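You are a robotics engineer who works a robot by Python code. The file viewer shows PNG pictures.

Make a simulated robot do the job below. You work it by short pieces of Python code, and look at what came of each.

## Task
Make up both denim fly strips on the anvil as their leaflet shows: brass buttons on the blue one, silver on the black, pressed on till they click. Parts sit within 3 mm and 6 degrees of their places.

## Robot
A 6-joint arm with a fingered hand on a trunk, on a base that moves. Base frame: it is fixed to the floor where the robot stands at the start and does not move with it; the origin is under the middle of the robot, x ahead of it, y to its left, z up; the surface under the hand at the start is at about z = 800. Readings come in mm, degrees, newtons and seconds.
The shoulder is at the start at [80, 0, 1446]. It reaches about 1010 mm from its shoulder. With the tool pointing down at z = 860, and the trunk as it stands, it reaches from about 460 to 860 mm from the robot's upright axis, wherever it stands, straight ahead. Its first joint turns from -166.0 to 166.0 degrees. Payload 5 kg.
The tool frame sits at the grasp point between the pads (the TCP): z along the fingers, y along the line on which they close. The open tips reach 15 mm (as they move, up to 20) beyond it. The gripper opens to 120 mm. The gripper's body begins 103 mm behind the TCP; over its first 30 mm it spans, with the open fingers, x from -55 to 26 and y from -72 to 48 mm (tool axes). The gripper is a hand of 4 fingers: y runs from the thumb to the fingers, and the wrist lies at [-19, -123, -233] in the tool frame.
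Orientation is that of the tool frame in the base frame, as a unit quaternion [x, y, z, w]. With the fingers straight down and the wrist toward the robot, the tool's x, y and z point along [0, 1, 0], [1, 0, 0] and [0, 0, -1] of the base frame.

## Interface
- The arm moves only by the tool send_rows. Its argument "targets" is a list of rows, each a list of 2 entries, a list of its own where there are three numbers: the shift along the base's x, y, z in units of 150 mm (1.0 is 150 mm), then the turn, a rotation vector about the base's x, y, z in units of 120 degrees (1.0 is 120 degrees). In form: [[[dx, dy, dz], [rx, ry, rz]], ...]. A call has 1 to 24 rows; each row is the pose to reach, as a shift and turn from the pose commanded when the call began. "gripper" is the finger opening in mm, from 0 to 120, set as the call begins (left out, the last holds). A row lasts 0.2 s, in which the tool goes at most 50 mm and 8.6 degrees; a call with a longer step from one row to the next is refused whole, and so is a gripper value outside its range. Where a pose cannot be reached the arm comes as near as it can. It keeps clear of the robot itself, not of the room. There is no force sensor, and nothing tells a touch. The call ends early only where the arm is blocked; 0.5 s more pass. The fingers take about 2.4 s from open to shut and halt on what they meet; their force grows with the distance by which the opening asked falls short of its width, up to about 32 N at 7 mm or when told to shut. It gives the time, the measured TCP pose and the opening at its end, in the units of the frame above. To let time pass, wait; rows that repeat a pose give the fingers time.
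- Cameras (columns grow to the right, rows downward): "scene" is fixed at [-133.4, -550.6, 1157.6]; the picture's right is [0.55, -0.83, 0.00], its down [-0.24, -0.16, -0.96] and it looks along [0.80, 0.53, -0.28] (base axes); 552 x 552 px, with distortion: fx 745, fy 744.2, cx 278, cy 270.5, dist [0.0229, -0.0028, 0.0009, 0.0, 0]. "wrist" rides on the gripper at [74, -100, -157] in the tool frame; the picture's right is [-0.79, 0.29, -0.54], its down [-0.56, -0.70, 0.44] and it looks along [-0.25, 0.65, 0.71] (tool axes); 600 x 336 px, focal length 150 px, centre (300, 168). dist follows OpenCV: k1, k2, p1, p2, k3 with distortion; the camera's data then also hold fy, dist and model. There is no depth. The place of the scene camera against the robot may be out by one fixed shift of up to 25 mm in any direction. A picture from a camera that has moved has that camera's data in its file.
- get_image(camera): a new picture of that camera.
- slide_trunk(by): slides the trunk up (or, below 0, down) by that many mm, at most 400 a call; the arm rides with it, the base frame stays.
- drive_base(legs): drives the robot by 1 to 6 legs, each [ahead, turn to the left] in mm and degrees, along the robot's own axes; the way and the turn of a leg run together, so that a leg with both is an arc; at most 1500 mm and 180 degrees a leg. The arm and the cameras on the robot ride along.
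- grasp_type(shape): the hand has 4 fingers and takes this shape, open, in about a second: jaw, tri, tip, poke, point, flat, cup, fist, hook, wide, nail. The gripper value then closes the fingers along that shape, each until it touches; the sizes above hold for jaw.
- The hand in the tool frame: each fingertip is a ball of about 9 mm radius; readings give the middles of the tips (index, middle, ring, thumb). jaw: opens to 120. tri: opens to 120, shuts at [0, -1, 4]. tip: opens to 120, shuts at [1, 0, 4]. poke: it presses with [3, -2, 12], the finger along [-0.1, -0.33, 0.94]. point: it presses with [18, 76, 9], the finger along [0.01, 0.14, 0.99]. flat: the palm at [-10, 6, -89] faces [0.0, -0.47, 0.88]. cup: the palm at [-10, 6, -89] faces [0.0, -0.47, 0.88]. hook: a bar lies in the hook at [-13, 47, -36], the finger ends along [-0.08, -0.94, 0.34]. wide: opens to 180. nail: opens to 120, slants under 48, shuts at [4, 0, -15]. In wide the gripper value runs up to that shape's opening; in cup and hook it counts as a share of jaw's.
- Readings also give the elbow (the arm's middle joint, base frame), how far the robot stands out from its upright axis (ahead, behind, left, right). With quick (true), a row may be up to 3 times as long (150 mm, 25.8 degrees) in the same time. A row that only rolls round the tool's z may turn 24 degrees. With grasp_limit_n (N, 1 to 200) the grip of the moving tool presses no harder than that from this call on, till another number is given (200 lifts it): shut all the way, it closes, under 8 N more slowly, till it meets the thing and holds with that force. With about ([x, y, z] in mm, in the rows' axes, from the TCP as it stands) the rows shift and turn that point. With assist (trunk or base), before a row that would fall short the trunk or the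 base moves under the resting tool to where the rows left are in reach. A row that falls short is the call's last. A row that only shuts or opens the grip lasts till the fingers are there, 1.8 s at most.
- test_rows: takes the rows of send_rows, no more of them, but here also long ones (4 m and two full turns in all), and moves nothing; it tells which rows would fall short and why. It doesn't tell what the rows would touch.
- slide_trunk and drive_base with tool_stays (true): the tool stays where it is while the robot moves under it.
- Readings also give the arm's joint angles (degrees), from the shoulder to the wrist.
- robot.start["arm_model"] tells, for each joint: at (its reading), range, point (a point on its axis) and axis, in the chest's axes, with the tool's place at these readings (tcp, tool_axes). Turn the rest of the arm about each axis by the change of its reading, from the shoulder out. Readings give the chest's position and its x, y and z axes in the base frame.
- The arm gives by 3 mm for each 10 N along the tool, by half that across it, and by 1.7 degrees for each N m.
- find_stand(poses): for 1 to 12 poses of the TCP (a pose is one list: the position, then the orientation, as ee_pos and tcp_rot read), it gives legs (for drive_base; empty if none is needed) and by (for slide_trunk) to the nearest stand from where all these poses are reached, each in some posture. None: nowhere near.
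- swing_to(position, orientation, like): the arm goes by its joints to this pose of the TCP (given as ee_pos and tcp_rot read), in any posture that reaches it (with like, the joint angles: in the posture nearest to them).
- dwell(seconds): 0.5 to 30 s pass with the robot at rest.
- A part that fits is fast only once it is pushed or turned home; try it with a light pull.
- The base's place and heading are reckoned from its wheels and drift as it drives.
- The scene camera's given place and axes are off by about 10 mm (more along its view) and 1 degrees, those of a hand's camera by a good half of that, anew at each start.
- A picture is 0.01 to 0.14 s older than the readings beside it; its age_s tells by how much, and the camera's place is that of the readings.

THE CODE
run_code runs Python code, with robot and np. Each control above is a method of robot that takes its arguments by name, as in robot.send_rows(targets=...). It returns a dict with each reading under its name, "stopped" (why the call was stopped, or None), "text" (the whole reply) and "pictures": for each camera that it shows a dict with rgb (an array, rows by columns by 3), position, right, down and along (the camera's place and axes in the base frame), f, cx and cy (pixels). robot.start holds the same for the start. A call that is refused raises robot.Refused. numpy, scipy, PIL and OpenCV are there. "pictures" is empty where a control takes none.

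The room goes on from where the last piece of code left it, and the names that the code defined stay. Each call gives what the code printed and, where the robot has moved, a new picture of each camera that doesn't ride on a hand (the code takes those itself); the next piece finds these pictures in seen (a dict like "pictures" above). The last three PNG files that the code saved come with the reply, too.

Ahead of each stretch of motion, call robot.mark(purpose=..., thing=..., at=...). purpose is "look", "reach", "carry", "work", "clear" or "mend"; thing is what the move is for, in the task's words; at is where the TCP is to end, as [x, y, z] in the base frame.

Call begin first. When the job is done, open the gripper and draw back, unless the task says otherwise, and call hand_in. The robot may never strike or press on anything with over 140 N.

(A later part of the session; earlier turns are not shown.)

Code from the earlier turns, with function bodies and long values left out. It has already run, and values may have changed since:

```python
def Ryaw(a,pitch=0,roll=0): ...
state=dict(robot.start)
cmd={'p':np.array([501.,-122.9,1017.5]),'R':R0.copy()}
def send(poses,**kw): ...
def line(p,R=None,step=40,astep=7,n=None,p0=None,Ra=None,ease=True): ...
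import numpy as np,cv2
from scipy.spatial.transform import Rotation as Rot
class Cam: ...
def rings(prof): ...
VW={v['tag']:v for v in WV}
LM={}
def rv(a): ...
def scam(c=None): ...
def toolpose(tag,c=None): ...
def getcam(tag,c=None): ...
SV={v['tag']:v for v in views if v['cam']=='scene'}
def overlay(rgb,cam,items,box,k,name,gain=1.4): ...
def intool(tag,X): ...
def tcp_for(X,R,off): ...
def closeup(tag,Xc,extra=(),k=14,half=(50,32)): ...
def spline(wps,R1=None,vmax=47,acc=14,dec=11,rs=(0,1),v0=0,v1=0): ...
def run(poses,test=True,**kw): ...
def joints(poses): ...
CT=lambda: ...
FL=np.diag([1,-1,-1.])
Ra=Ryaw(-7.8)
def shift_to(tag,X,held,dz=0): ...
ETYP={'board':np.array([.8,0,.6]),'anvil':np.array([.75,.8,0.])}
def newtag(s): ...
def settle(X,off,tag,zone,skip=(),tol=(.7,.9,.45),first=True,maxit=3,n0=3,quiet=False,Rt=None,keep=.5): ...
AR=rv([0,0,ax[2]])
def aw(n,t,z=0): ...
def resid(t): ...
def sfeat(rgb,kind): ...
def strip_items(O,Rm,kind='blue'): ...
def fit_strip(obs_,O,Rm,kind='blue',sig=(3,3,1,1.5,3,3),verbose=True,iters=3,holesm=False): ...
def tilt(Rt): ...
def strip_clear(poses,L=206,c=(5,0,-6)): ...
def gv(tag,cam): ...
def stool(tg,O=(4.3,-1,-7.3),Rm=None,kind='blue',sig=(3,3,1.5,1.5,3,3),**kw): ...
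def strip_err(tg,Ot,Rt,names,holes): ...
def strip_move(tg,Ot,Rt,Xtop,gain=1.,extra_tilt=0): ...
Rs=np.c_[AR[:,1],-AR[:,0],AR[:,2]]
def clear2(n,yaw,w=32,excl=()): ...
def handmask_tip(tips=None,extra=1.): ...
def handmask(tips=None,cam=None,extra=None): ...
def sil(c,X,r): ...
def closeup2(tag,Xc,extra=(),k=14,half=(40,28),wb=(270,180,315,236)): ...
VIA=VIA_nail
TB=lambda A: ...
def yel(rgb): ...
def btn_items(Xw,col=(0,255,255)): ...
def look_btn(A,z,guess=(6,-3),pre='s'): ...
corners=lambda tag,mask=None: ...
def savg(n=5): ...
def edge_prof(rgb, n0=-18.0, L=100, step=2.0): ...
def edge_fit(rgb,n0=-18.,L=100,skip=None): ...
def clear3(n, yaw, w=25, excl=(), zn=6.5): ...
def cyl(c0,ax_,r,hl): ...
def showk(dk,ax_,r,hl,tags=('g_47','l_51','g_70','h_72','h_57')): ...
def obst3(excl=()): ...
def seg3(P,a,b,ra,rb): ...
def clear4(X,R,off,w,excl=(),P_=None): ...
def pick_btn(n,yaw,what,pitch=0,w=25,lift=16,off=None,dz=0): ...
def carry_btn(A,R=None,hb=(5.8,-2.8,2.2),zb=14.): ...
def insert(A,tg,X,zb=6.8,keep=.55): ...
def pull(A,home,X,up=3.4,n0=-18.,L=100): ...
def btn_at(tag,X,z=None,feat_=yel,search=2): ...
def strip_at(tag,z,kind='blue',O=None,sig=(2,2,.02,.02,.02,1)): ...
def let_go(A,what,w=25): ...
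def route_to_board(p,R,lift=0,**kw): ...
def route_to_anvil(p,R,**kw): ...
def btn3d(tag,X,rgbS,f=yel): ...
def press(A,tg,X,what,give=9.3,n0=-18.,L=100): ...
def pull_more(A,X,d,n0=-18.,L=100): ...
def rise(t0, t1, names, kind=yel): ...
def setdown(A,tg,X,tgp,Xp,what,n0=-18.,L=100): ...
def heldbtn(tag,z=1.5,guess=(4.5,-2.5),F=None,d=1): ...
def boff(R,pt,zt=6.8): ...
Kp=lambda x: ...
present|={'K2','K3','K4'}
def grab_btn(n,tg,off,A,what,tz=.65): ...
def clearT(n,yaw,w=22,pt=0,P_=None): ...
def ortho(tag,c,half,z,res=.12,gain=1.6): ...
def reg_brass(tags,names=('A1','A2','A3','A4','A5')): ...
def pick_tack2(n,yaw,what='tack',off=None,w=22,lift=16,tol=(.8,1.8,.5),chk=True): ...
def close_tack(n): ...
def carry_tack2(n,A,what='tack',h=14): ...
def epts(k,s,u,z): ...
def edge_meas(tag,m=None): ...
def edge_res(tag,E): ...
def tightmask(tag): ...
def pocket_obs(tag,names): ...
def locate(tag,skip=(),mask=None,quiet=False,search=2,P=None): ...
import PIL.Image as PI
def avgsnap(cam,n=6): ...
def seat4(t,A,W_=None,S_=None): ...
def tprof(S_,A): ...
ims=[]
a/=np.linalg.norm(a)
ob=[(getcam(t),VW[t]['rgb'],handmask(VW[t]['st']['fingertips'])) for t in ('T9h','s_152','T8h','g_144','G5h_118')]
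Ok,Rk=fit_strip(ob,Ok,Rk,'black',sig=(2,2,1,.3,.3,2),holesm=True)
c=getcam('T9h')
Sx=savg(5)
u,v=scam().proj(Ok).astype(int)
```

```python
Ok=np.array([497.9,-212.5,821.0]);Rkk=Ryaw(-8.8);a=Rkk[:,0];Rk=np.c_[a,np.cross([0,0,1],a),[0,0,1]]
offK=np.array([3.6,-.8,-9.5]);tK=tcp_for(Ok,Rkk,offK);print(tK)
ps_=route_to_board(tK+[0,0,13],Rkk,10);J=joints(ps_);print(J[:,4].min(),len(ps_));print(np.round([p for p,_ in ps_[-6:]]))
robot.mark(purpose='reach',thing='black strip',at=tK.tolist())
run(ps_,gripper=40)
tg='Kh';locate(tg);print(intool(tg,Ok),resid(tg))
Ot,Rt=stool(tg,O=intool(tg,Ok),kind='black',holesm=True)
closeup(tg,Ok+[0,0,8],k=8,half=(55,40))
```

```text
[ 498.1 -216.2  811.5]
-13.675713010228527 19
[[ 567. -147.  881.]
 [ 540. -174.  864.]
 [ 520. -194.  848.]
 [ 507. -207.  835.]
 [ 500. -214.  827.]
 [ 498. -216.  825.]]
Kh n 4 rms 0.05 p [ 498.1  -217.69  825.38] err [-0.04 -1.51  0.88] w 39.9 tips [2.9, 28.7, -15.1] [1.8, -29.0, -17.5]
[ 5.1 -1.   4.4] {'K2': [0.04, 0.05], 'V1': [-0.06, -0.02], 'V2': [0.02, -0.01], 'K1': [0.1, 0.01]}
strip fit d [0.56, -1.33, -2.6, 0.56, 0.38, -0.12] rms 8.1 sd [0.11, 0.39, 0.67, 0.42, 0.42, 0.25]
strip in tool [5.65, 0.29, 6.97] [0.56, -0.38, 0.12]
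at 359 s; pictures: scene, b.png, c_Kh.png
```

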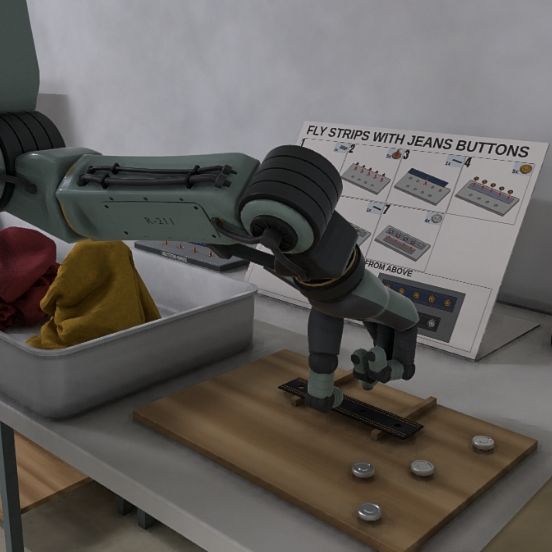

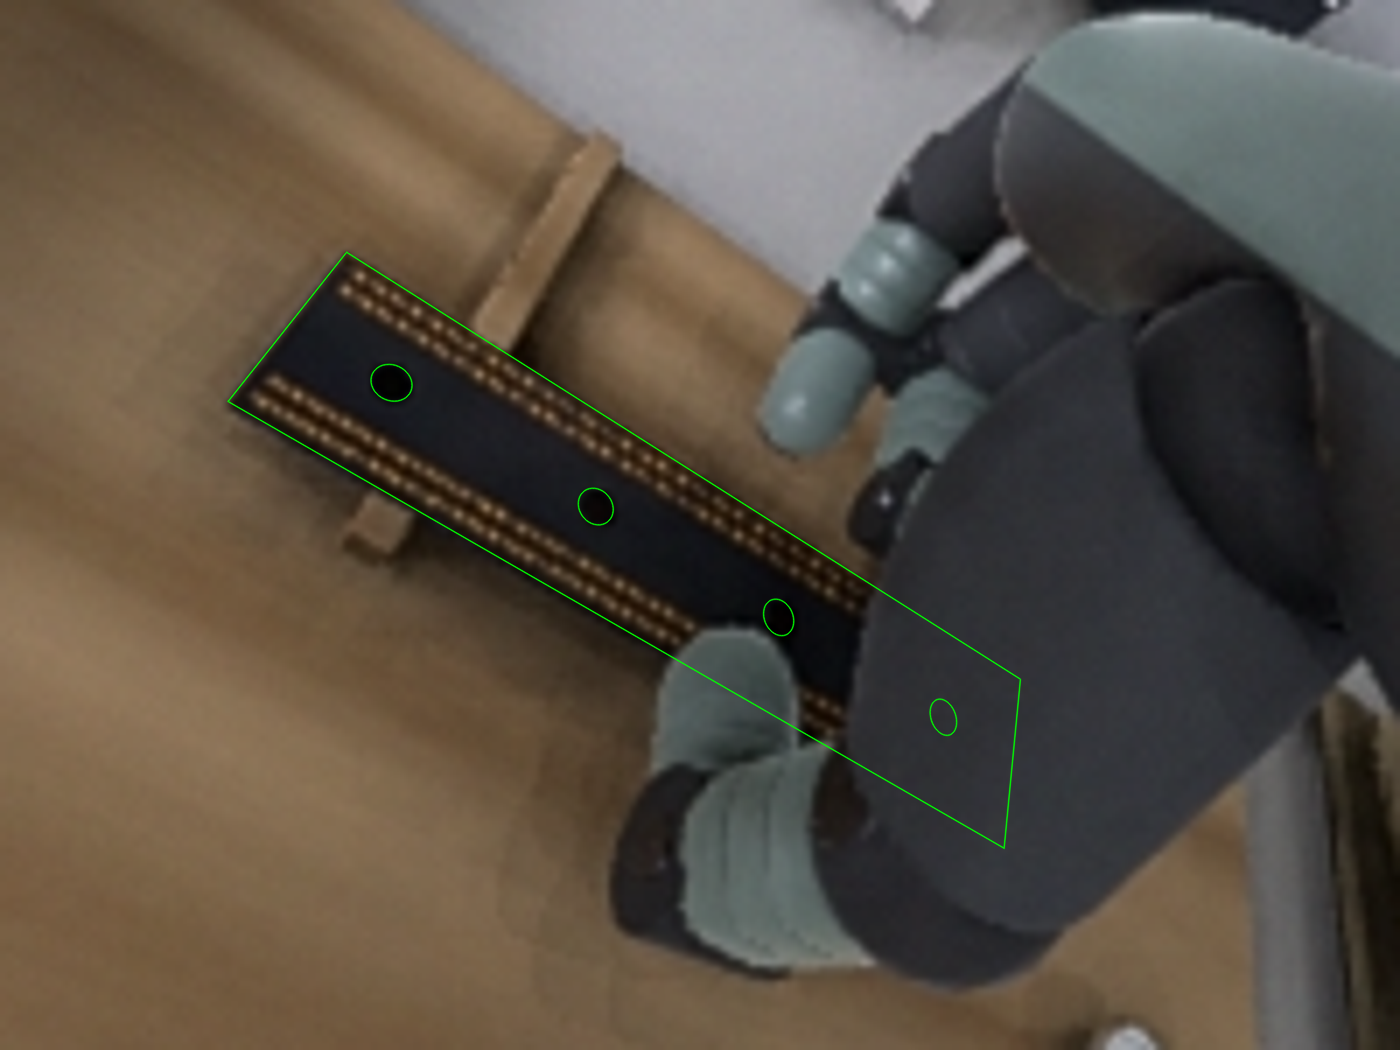

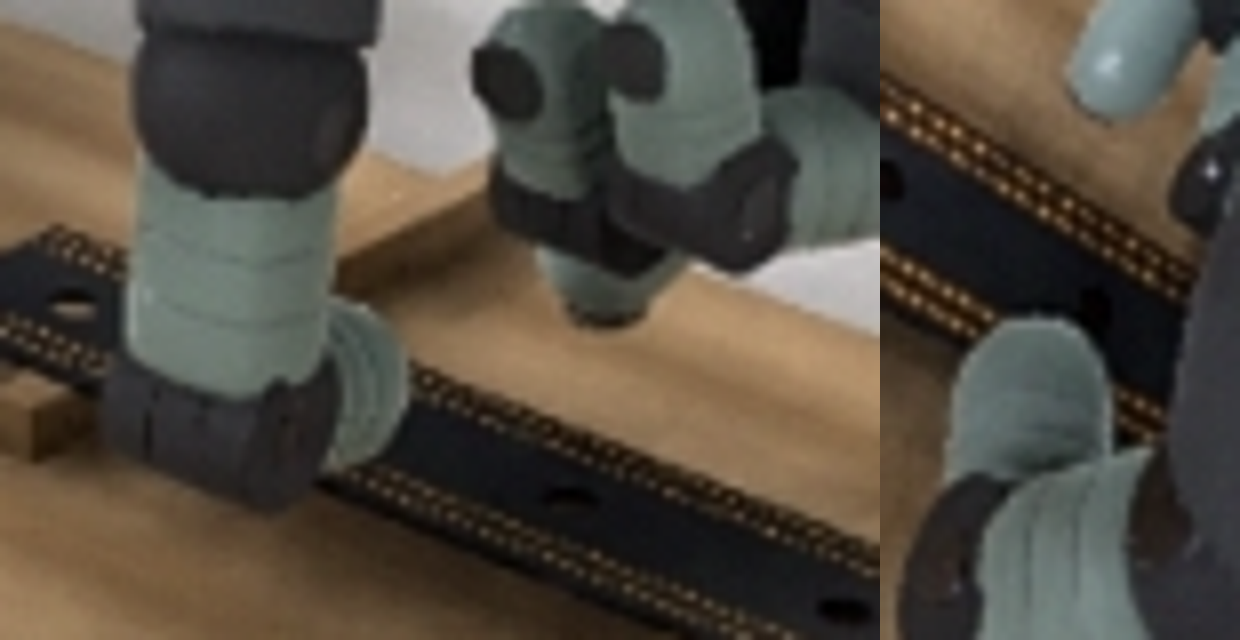

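```python
offK=np.array([3.4,-.6,-9.5])
tg=settle(Ok,offK,'Kh','board',tol=(.9,1.6,.8),keep=.7)
print(intool(tg,Ok),resid(tg))
closeup(tg,Ok+[0,0,4],k=10,half=(45,32))
```

```text
s_162 n 3 rms 0.10 p [ 498.57 -215.28  811.82] err [ 0.33 -0.21  1.02] w 39.9 tips [2.9, 28.7, -15.1] [1.8, -29.0, -17.5]
   off by [-0.76, -0.46, 0.32]
[ 2.6 -1.1 -9.2] {'V1': [0.01, 0.09], 'V2': [-0.09, -0.1], 'K1': [0.16, -0.08]}
at 360 s; pictures: scene, c_s_162.png
```

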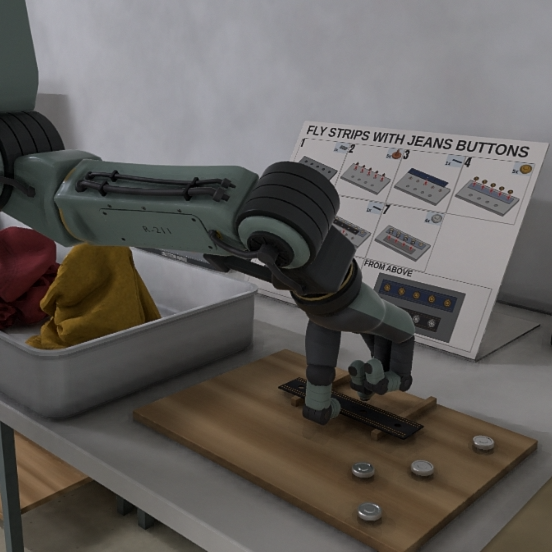

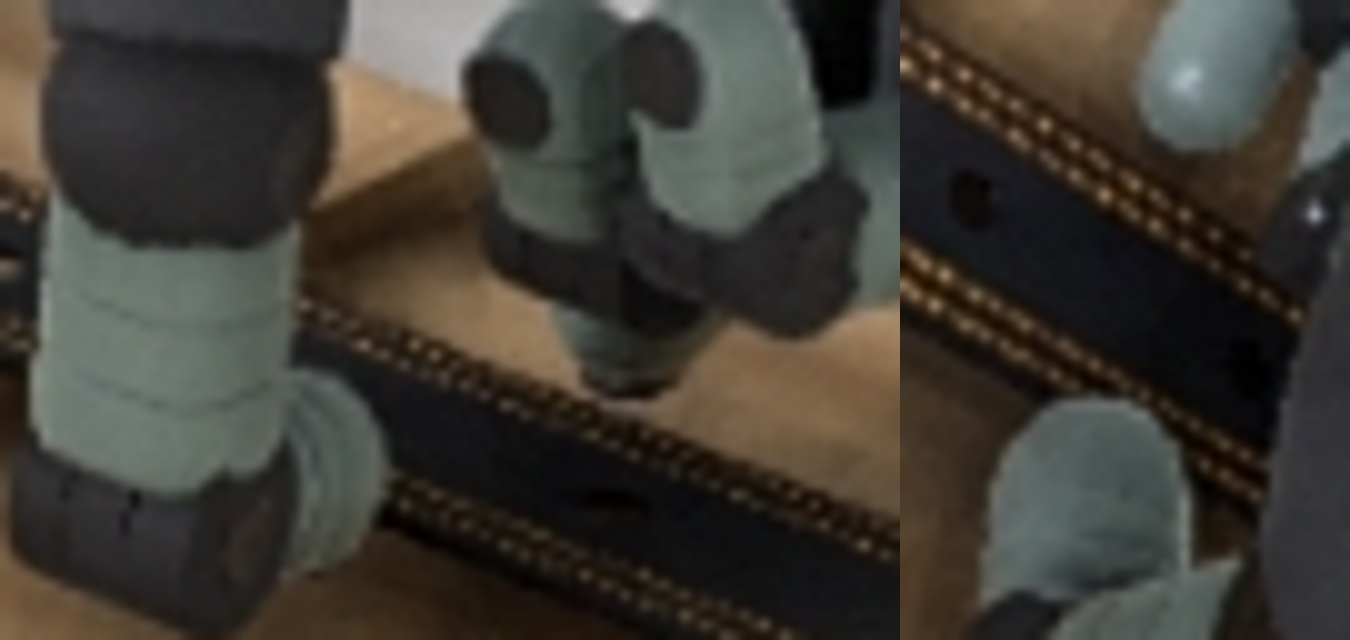

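```python
d=shift_to(tg,Ok,np.array([3.3,-1.0,-10.1]));print(d)
p1=cmd['p']+d*.9
send([(p1,cmd['R'])]*3,gripper=0,grasp_limit_n=3)
tg=newtag('g');locate(tg);print(intool(tg,Ok),resid(tg),state['time'])
closeup(tg,Ok+[0,0,4],k=10,half=(45,32))
```

```text
[-0.2 -0.6 -0.9]
g_163 n 4 rms 0.16 p [ 498.24 -215.55  812.09] err [0.14 0.1  2.12] w 30.2 tips [4.7, 24.4, -14.1] [3.7, -26.5, -16.5]
[ 3.  -0.8 -8.9] {'K2': [0.09, -0.15], 'V1': [-0.18, -0.05], 'V2': [0.0, 0.25], 'K1': [0.25, -0.11]} 361.5
at 361 s; pictures: scene, c_g_163.png
```

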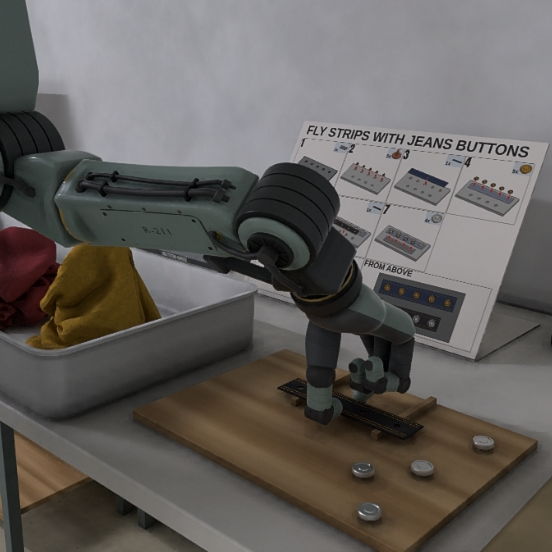

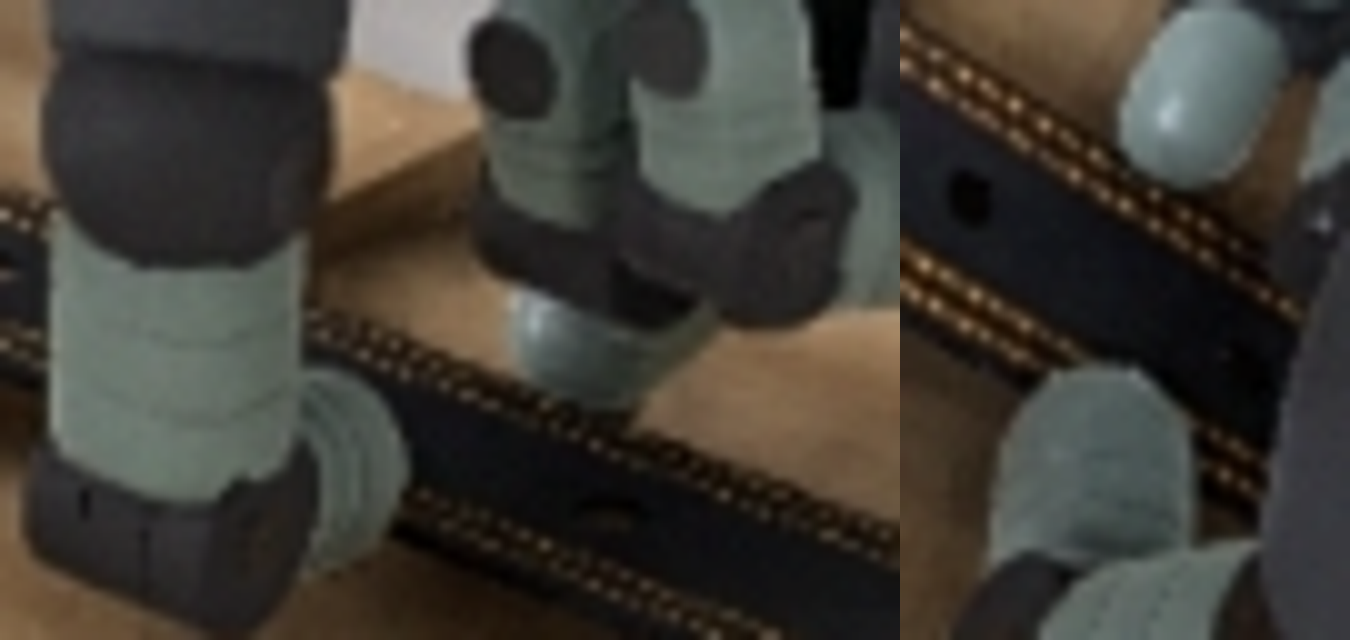

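```python
KG=tg
Xk=aw(-56,0,2.4);tA=tcp_for(Xk,Ra,[3.3,-1,-8])
robot.mark(purpose='carry',thing='black strip',at=tA.tolist())
for k in('K1','K2','K3','K4'): present.discard(k)
blackon=False
send([(cmd['p']+[0,0,z],cmd['R']) for z in(4,11,19)])
tg=newtag('l');locate(tg);print(state['time'])
closeup(tg,Ok+[0,0,20],k=7,half=(95,45))
c=CT();ov=[overlay(VW[t]['rgb'],c,strip_items(intool(KG,Ok),FL,'black'),(215,135,345,235),7,None,2.) for t in(KG,tg)]
PI.fromarray(np.hstack(ov)).save('b.png')
```

```text
l_164 n 2 rms 0.13 p [ 498.75 -214.11  829.16] err [0.65 1.53 0.19] w 29.3 tips [4.7, 24.4, -14.1] [3.3, -26.0, -15.5]
362.4
at 362 s; pictures: scene, c_l_164.png, b.png
```

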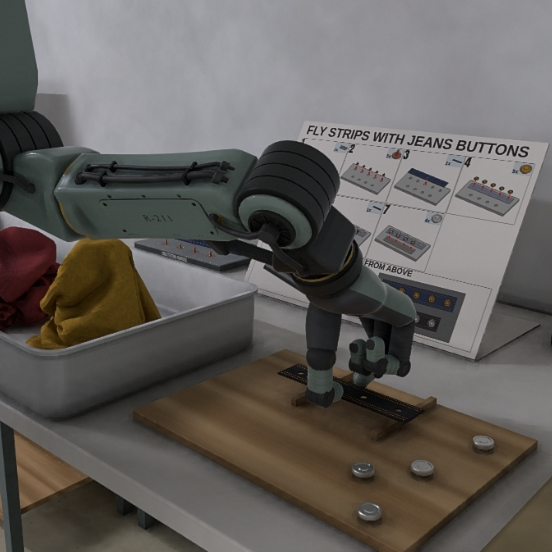

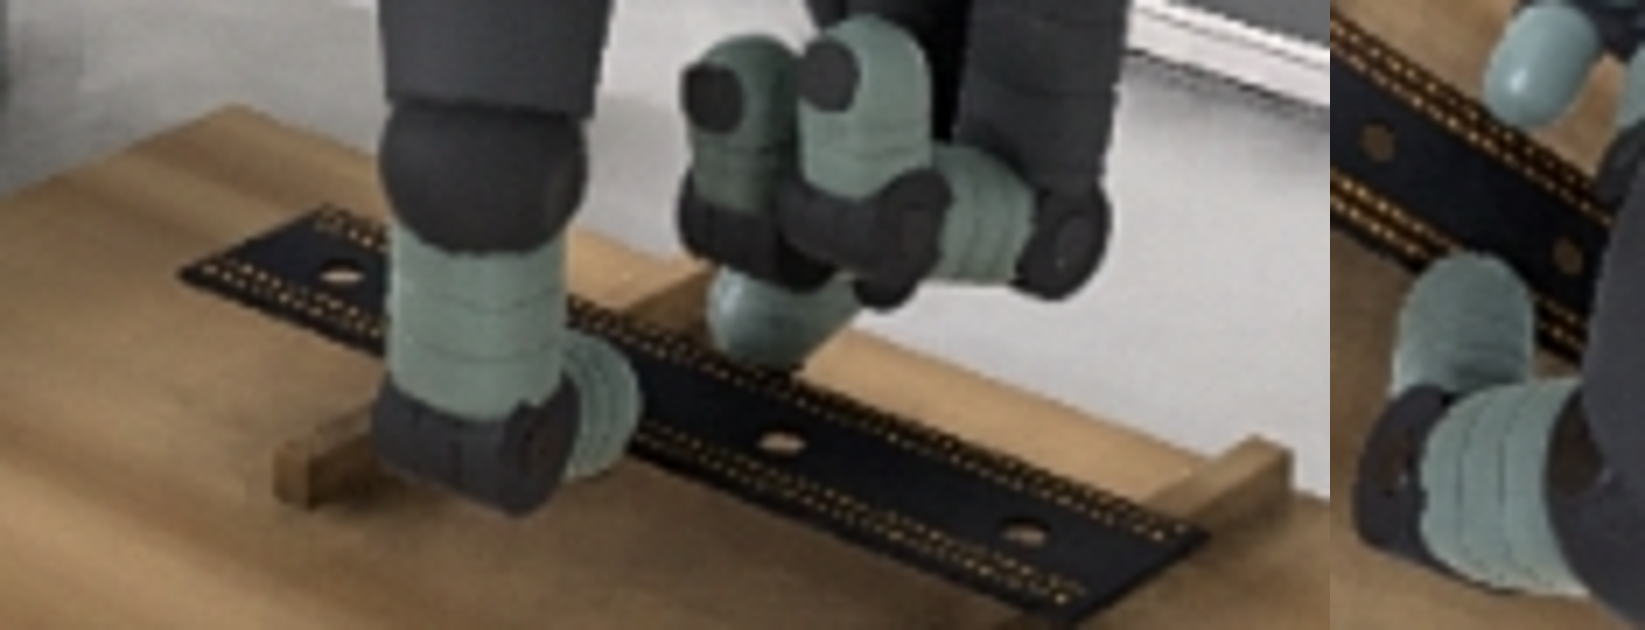

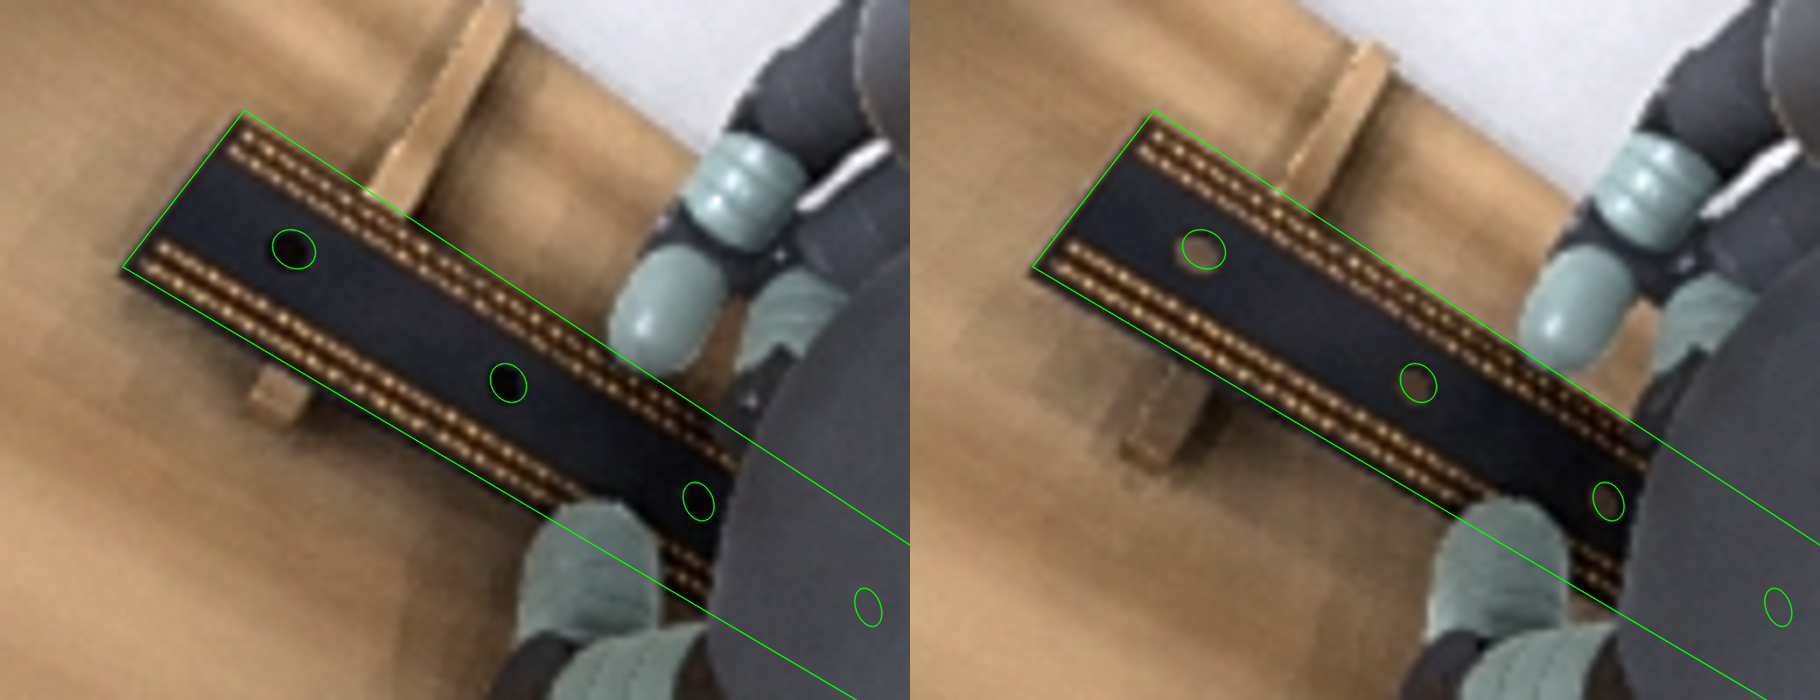

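```python
Ot0=np.array([3.4,-1.2,-8.5])
th_=tcp_for(aw(-56,0,19),Ra,Ot0)-ETYP['anvil']
ps_=route_to_anvil(th_,Ra);sc_=strip_clear(ps_,L=164,c=(3.4,-1,-6));print(len(ps_),sc_.min(0))
assert sc_.min()>15
run(ps_)
tg=newtag('h');locate(tg,skip=['A6','A7','A8','A9']);print(state['time'],resid(tg))
Ot,Rt=stool(tg,O=Ot0,kind='black',holesm=True,sig=(2,2,.3,.3,3,3))
print(strip_err(tg,Ot,Rt,['A6','A7','A8','A9'],[63,21,-21,-63]).round(1))
closeup(tg,aw(-56,0,10),k=9,half=(60,40))
```

```text
20 [ 9.5 33.9]
Traceback (most recent call last):
  File "code217", line 5, in <module>
    assert sc_.min()>15
           ^^^^^^^^^^^^
AssertionError
at 362 s; pictures: none, as the robot has not moved
```

```python
print(np.c_[np.round([p for p,_ in ps_]),sc_.round()])
w_=[np.array(v,float) for v in[(590,-135,893),(714,15,908),(790,220,903)]]+[th_+[-30,-14,30],th_]
ps_=spline(w_,Ra,vmax=49,acc=16,dec=10,rs=(0,.55));sc_=strip_clear(ps_,L=164,c=(3.4,-1,-6));J=joints(ps_)
print(np.c_[np.round([p for p,_ in ps_]),sc_.round(),J[:,4].round()])
```

```text
[[ 504. -210.  834.  117.  207.]
 [ 521. -194.  849.   99.  202.]
 [ 548. -166.  870.   68.  193.]
 [ 578. -136.  886.   33.  180.]
 [ 609. -103.  894.   18.  161.]
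 [ 641.  -70.  897.   21.  139.]
 [ 673.  -36.  899.   23.  117.]
 [ 701.    0.  900.   24.   97.]
 [ 723.   40.  900.   24.   83.]
 [ 739.   83.  899.   23.   75.]
 [ 753.  128.  898.   22.   68.]
 [ 766.  171.  897.   21.   61.]
 [ 784.  214.  895.   19.   51.]
 [ 806.  254.  889.   13.   34.]
 [ 831.  291.  877.   10.   60.]
 [ 856.  319.  862.   25.   89.]
 [ 878.  336.  847.   40.  106.]
 [ 894.  344.  835.   52.  114.]
 [ 903.  348.  826.   60.  118.]
 [ 905.  349.  824.   62.  119.]]
[[ 504. -211.  834.  119.  207.    1.]
 [ 520. -199.  849.  104.  202.   -1.]
 [ 546. -177.  870.   79.  194.   -3.]
 [ 577. -147.  888.   45.  179.   -6.]
 [ 610. -115.  897.   21.  160.   -8.]
 [ 642.  -81.  902.   26.  139.  -10.]
 [ 673.  -45.  905.   29.  119.  -11.]
 [ 700.   -7.  908.   32.  101.  -12.]
 [ 723.   34.  908.   32.   87.  -12.]
 [ 740.   78.  907.   31.   77.  -13.]
 [ 754.  123.  907.   31.   70.  -13.]
 [ 769.  168.  905.   29.   63.  -11.]
 [ 786.  211.  903.   27.   52.   -9.]
 [ 808.  253.  897.   21.   35.   -5.]
 [ 833.  290.  884.   12.   60.   -0.]
 [ 858.  320.  867.   26.   89.    4.]
 [ 879.  337.  850.   41.  107.    7.]
 [ 894.  345.  836.   53.  115.   10.]
 [ 903.  348.  827.   60.  118.   11.]
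 [ 905.  349.  824.   62.  119.   12.]]
at 362 s; pictures: none, as the robot has not moved
```

```python
w_=[np.array(v,float) for v in[(590,-135,893),(714,15,905),(786,205,905),(840,292,894)]]+[th_+[-22,-10,30],th_]
ps_=spline(w_,Ra,vmax=49,acc=16,dec=10,rs=(0,.55));sc_=strip_clear(ps_,L=164,c=(3.4,-1,-6));print(len(ps_),sc_.min(0))
assert sc_.min()>15
run(ps_)
tg=newtag('h');locate(tg,skip=['A6','A7','A8','A9']);print(state['time'],resid(tg))
Ot,Rt=stool(tg,O=Ot0,kind='black',holesm=True,sig=(2,2,.3,.3,3,3))
print(strip_err(tg,Ot,Rt,['A6','A7','A8','A9'],[63,21,-21,-63]).round(1))
closeup(tg,aw(-56,0,10),k=9,half=(60,40))
```

```text
20 [18.  32.8]
h_165 n 2 rms 0.07 p [904.64 350.9  825.4 ] err [-0.36  1.55  1.02] w 28.5 tips [4.7, 24.4, -14.1] [3.3, -26.0, -15.5]
366.8 {'GA1': [0.09, 0.02], 'GA2': [0.1, -0.06]}
strip fit d [-0.11, -0.7, -0.47, 1.09, 2.36, -0.05] rms 8.3 sd [0.11, 0.16, 0.25, 0.2, 0.36, 0.22]
strip in tool [3.29, -0.5, -8.03] [1.09, -2.36, 0.05]
[[ 0.9  1.  16.2]
 [ 0.6  1.  17.8]
 [ 0.4  1.  19.5]
 [ 0.1  1.1 21.1]]
at 367 s; pictures: scene, b.png, c_h_165.png
```

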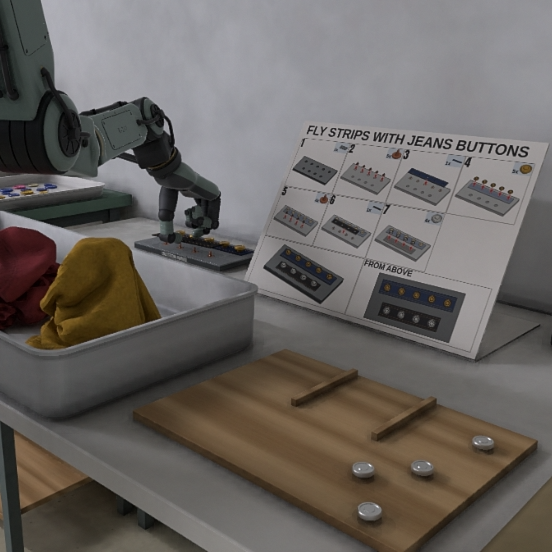

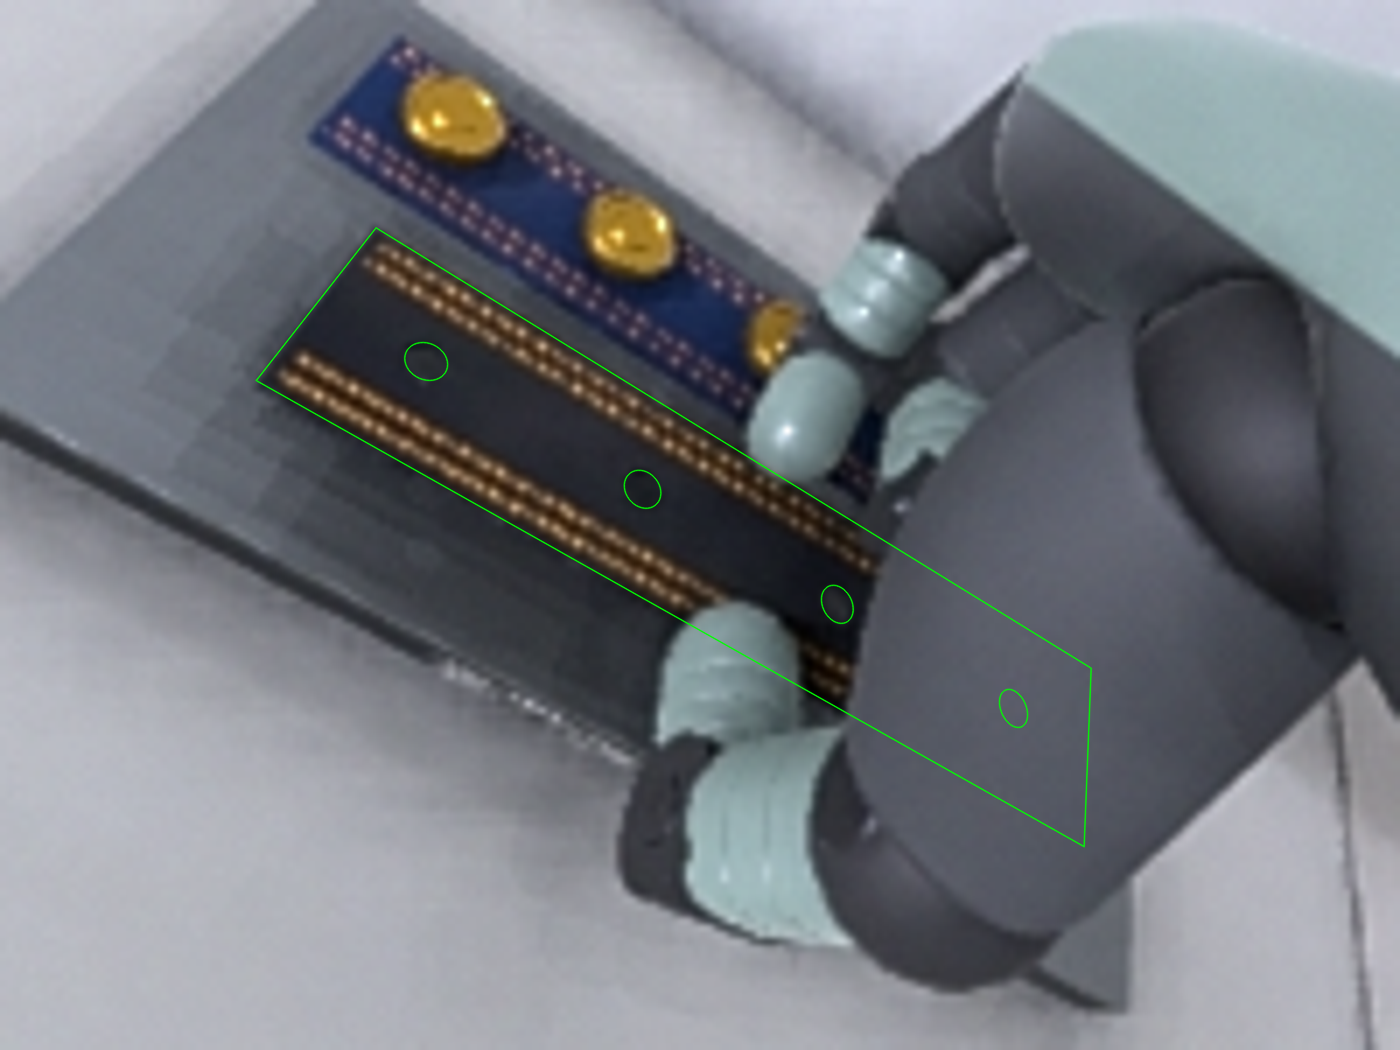

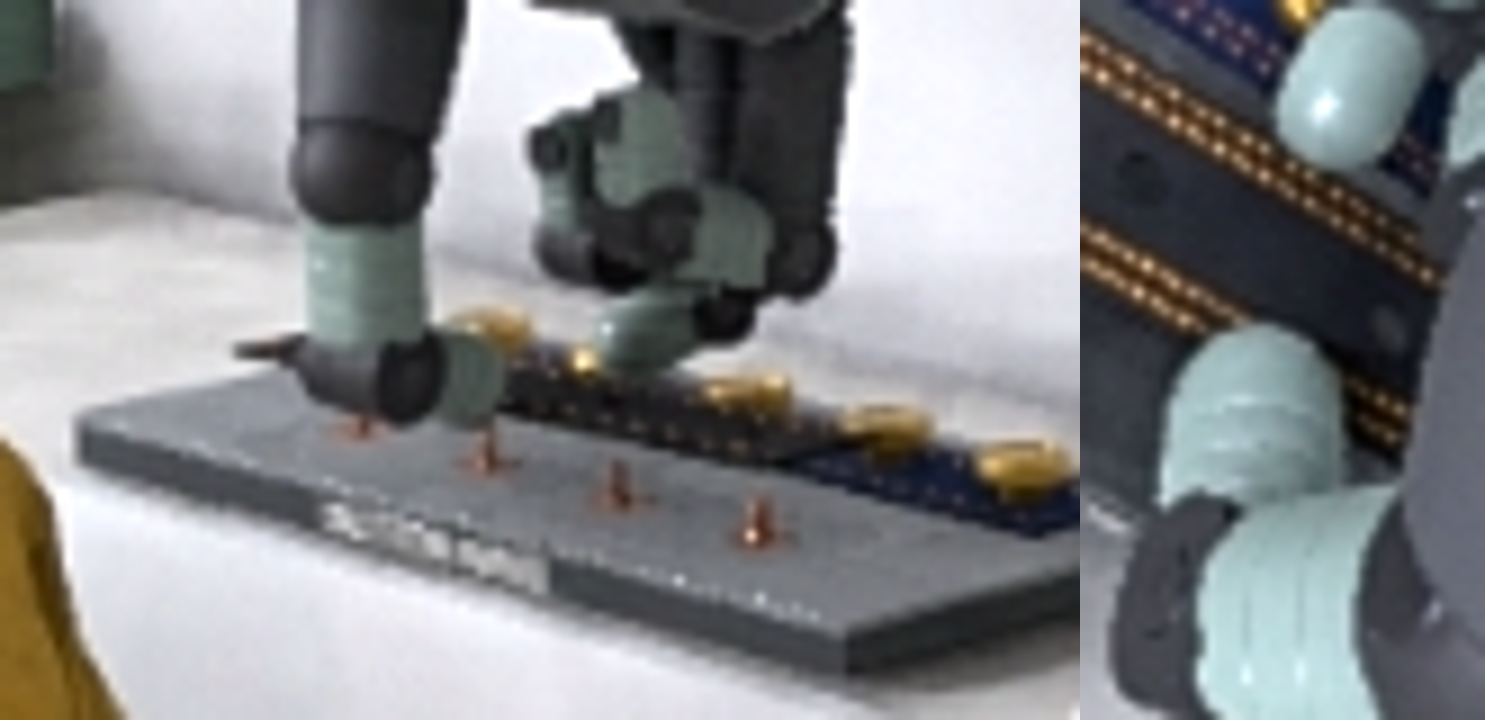

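```python
def sfit(t,O=Ot0): return fit_strip([(CT(),VW[t]['rgb'],handmask(VW[t]['st']['fingertips']))],np.array(O,float),FL,'black',sig=(2,2,.3,.3,3,3),holesm=True,verbose=False,iters=2)
for t in(KG,'l_164'):
    a,b=sfit(t);print(t,a.round(2),tilt(b))
p,R=toolpose(tg);Sh=SV[tg]['rgb'];u,v=scam().proj(aw(-56,0,15)).astype(int)
def sitems(O,Rm):
    return [(O+np.array([[-82,-18,z],[82,-18,z],[82,18,z],[-82,18,z]])@Rm.T,col) for z,col in((0,(0,255,0)),)]+[(O+Rm@[x,y,-2.2],(255,0,255)) for x in(-82,82) for y in(-18,18)]
a=overlay(Sh,scam(),sitems(p+R@Ot,R@Rt),(u-45,v-18,u+45,v+22),17,None,2.2);b=overlay(Sh,scam(),[],(u-45,v-18,u+45,v+22),17,None,2.2)
PI.fromarray(np.vstack([a,b])).save('o.png')
```

```text
g_163 [ 3.6 -0.5 -8.2] [0.37, -1.07, 0.05]
l_164 [ 3.3 -0.6 -8.1] [1.01, -0.31, -0.28]
at 367 s; pictures: o.png
```

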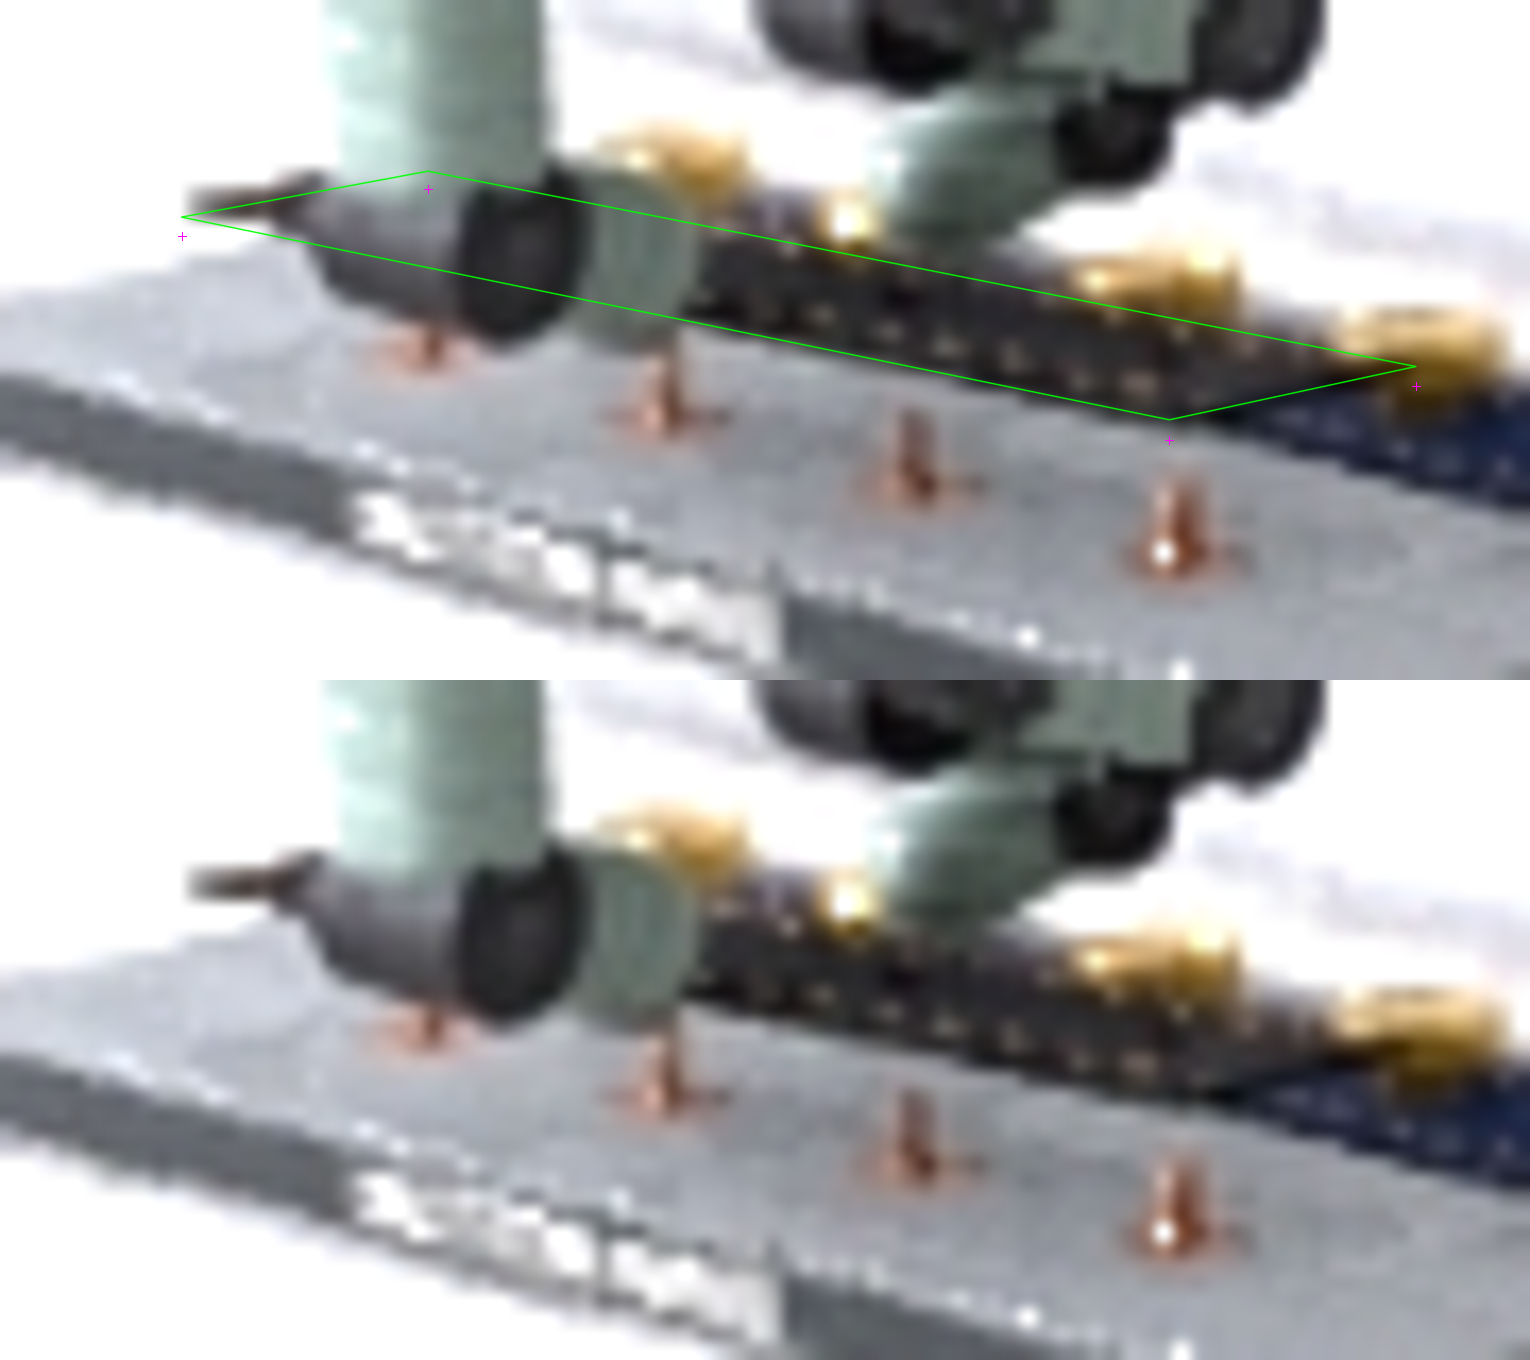

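```python
OtK=np.array([2.85,-1.0,-9.0]);RtK=rv([0,-1.5,0.05])@FL;print(tilt(RtK),strip_err(tg,OtK,RtK,['A6','A7','A8','A9'],[63,21,-21,-63]).round(1))
p,R=toolpose(tg);w=R@RtK[:,0];t_=AR[:,1]
dR=Rot.from_rotvec(t_*np.radians(-7)).as_matrix()@Rot.from_rotvec(np.cross(w,t_)).as_matrix()
R2=dR@R;p2=aw(-56,0,13.0)-R2@OtK
pc=cmd['p']+(p2-p)+.4*(VW[tg]['err']-ETYP['anvil']);Rc=dR@cmd['R'];print(pc-cmd['p'])
run(line(pc,Rc,n=3,ease=False))
tg=newtag('s');locate(tg,skip=['A6','A7','A8','A9']);print(state['time'],resid(tg))
a,b=sfit(tg);print(a.round(2),tilt(b))
print(strip_err(tg,OtK,RtK,['A6','A7','A8','A9'],[63,21,-21,-63]).round(1))
def holesview(tg,Ot,Rt):
    p,R=toolpose(tg);c=getcam(tg);Wv=avgsnap('wrist',3);ims=[];ims2=[]
    for A,a in zip(['A6','A7','A8'],[63,21,-21]):
        X=p+R@(Ot+Rt[:,0]*a);u,v=c.proj(X).astype(int)
        it=[(X+rings([(3.5,0)])@(R@Rt).T,(0,255,0)),(LM[A]+[0,0,9.3],(255,255,0))]
        ims.append(overlay(Wv,c,it,(u-9,v-9,u+10,v+10),24,None,3.));ims2.append(overlay(Wv,c,[],(u-9,v-9,u+10,v+10),24,None,3.))
    PI.fromarray(np.vstack([np.hstack(ims),np.hstack(ims2)])).save('b.png')
    S_=savg(3);u,v=scam().proj(aw(-56,0,12)).astype(int)
    a=overlay(S_,scam(),sitems(p+R@Ot,R@Rt),(u-45,v-22,u+45,v+18),17,None,2.2);b=overlay(S_,scam(),[],(u-45,v-22,u+45,v+18),17,None,2.2)
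    PI.fromarray(np.vstack([a,b])).save('o.png')
holesview(tg,OtK,RtK)
```

```text
[0.0, -1.5, 0.05] [[ 0.4  0.5 18.1]
 [ 0.1  0.6 19.1]
 [-0.1  0.6 20.1]
 [-0.4  0.6 21.1]]
[ 1.  -0.  -6.4]
s_166 n 2 rms 0.09 p [906.1  350.7  818.48] err [0.06 1.38 0.54] w 28.5 tips [4.7, 24.4, -14.1] [3.3, -26.0, -15.5]
367.7 {'GA1': [0.09, 0.08], 'GA2': [0.11, 0.01]}
[ 3.3 -0.5 -8. ] [1.24, -2.22, -0.14]
[[ 0.   0.3 12.8]
 [ 0.2  0.3 12.7]
 [ 0.4  0.3 12.5]
 [ 0.6  0.3 12.3]]
at 368 s; pictures: scene, b.png, o.png
```

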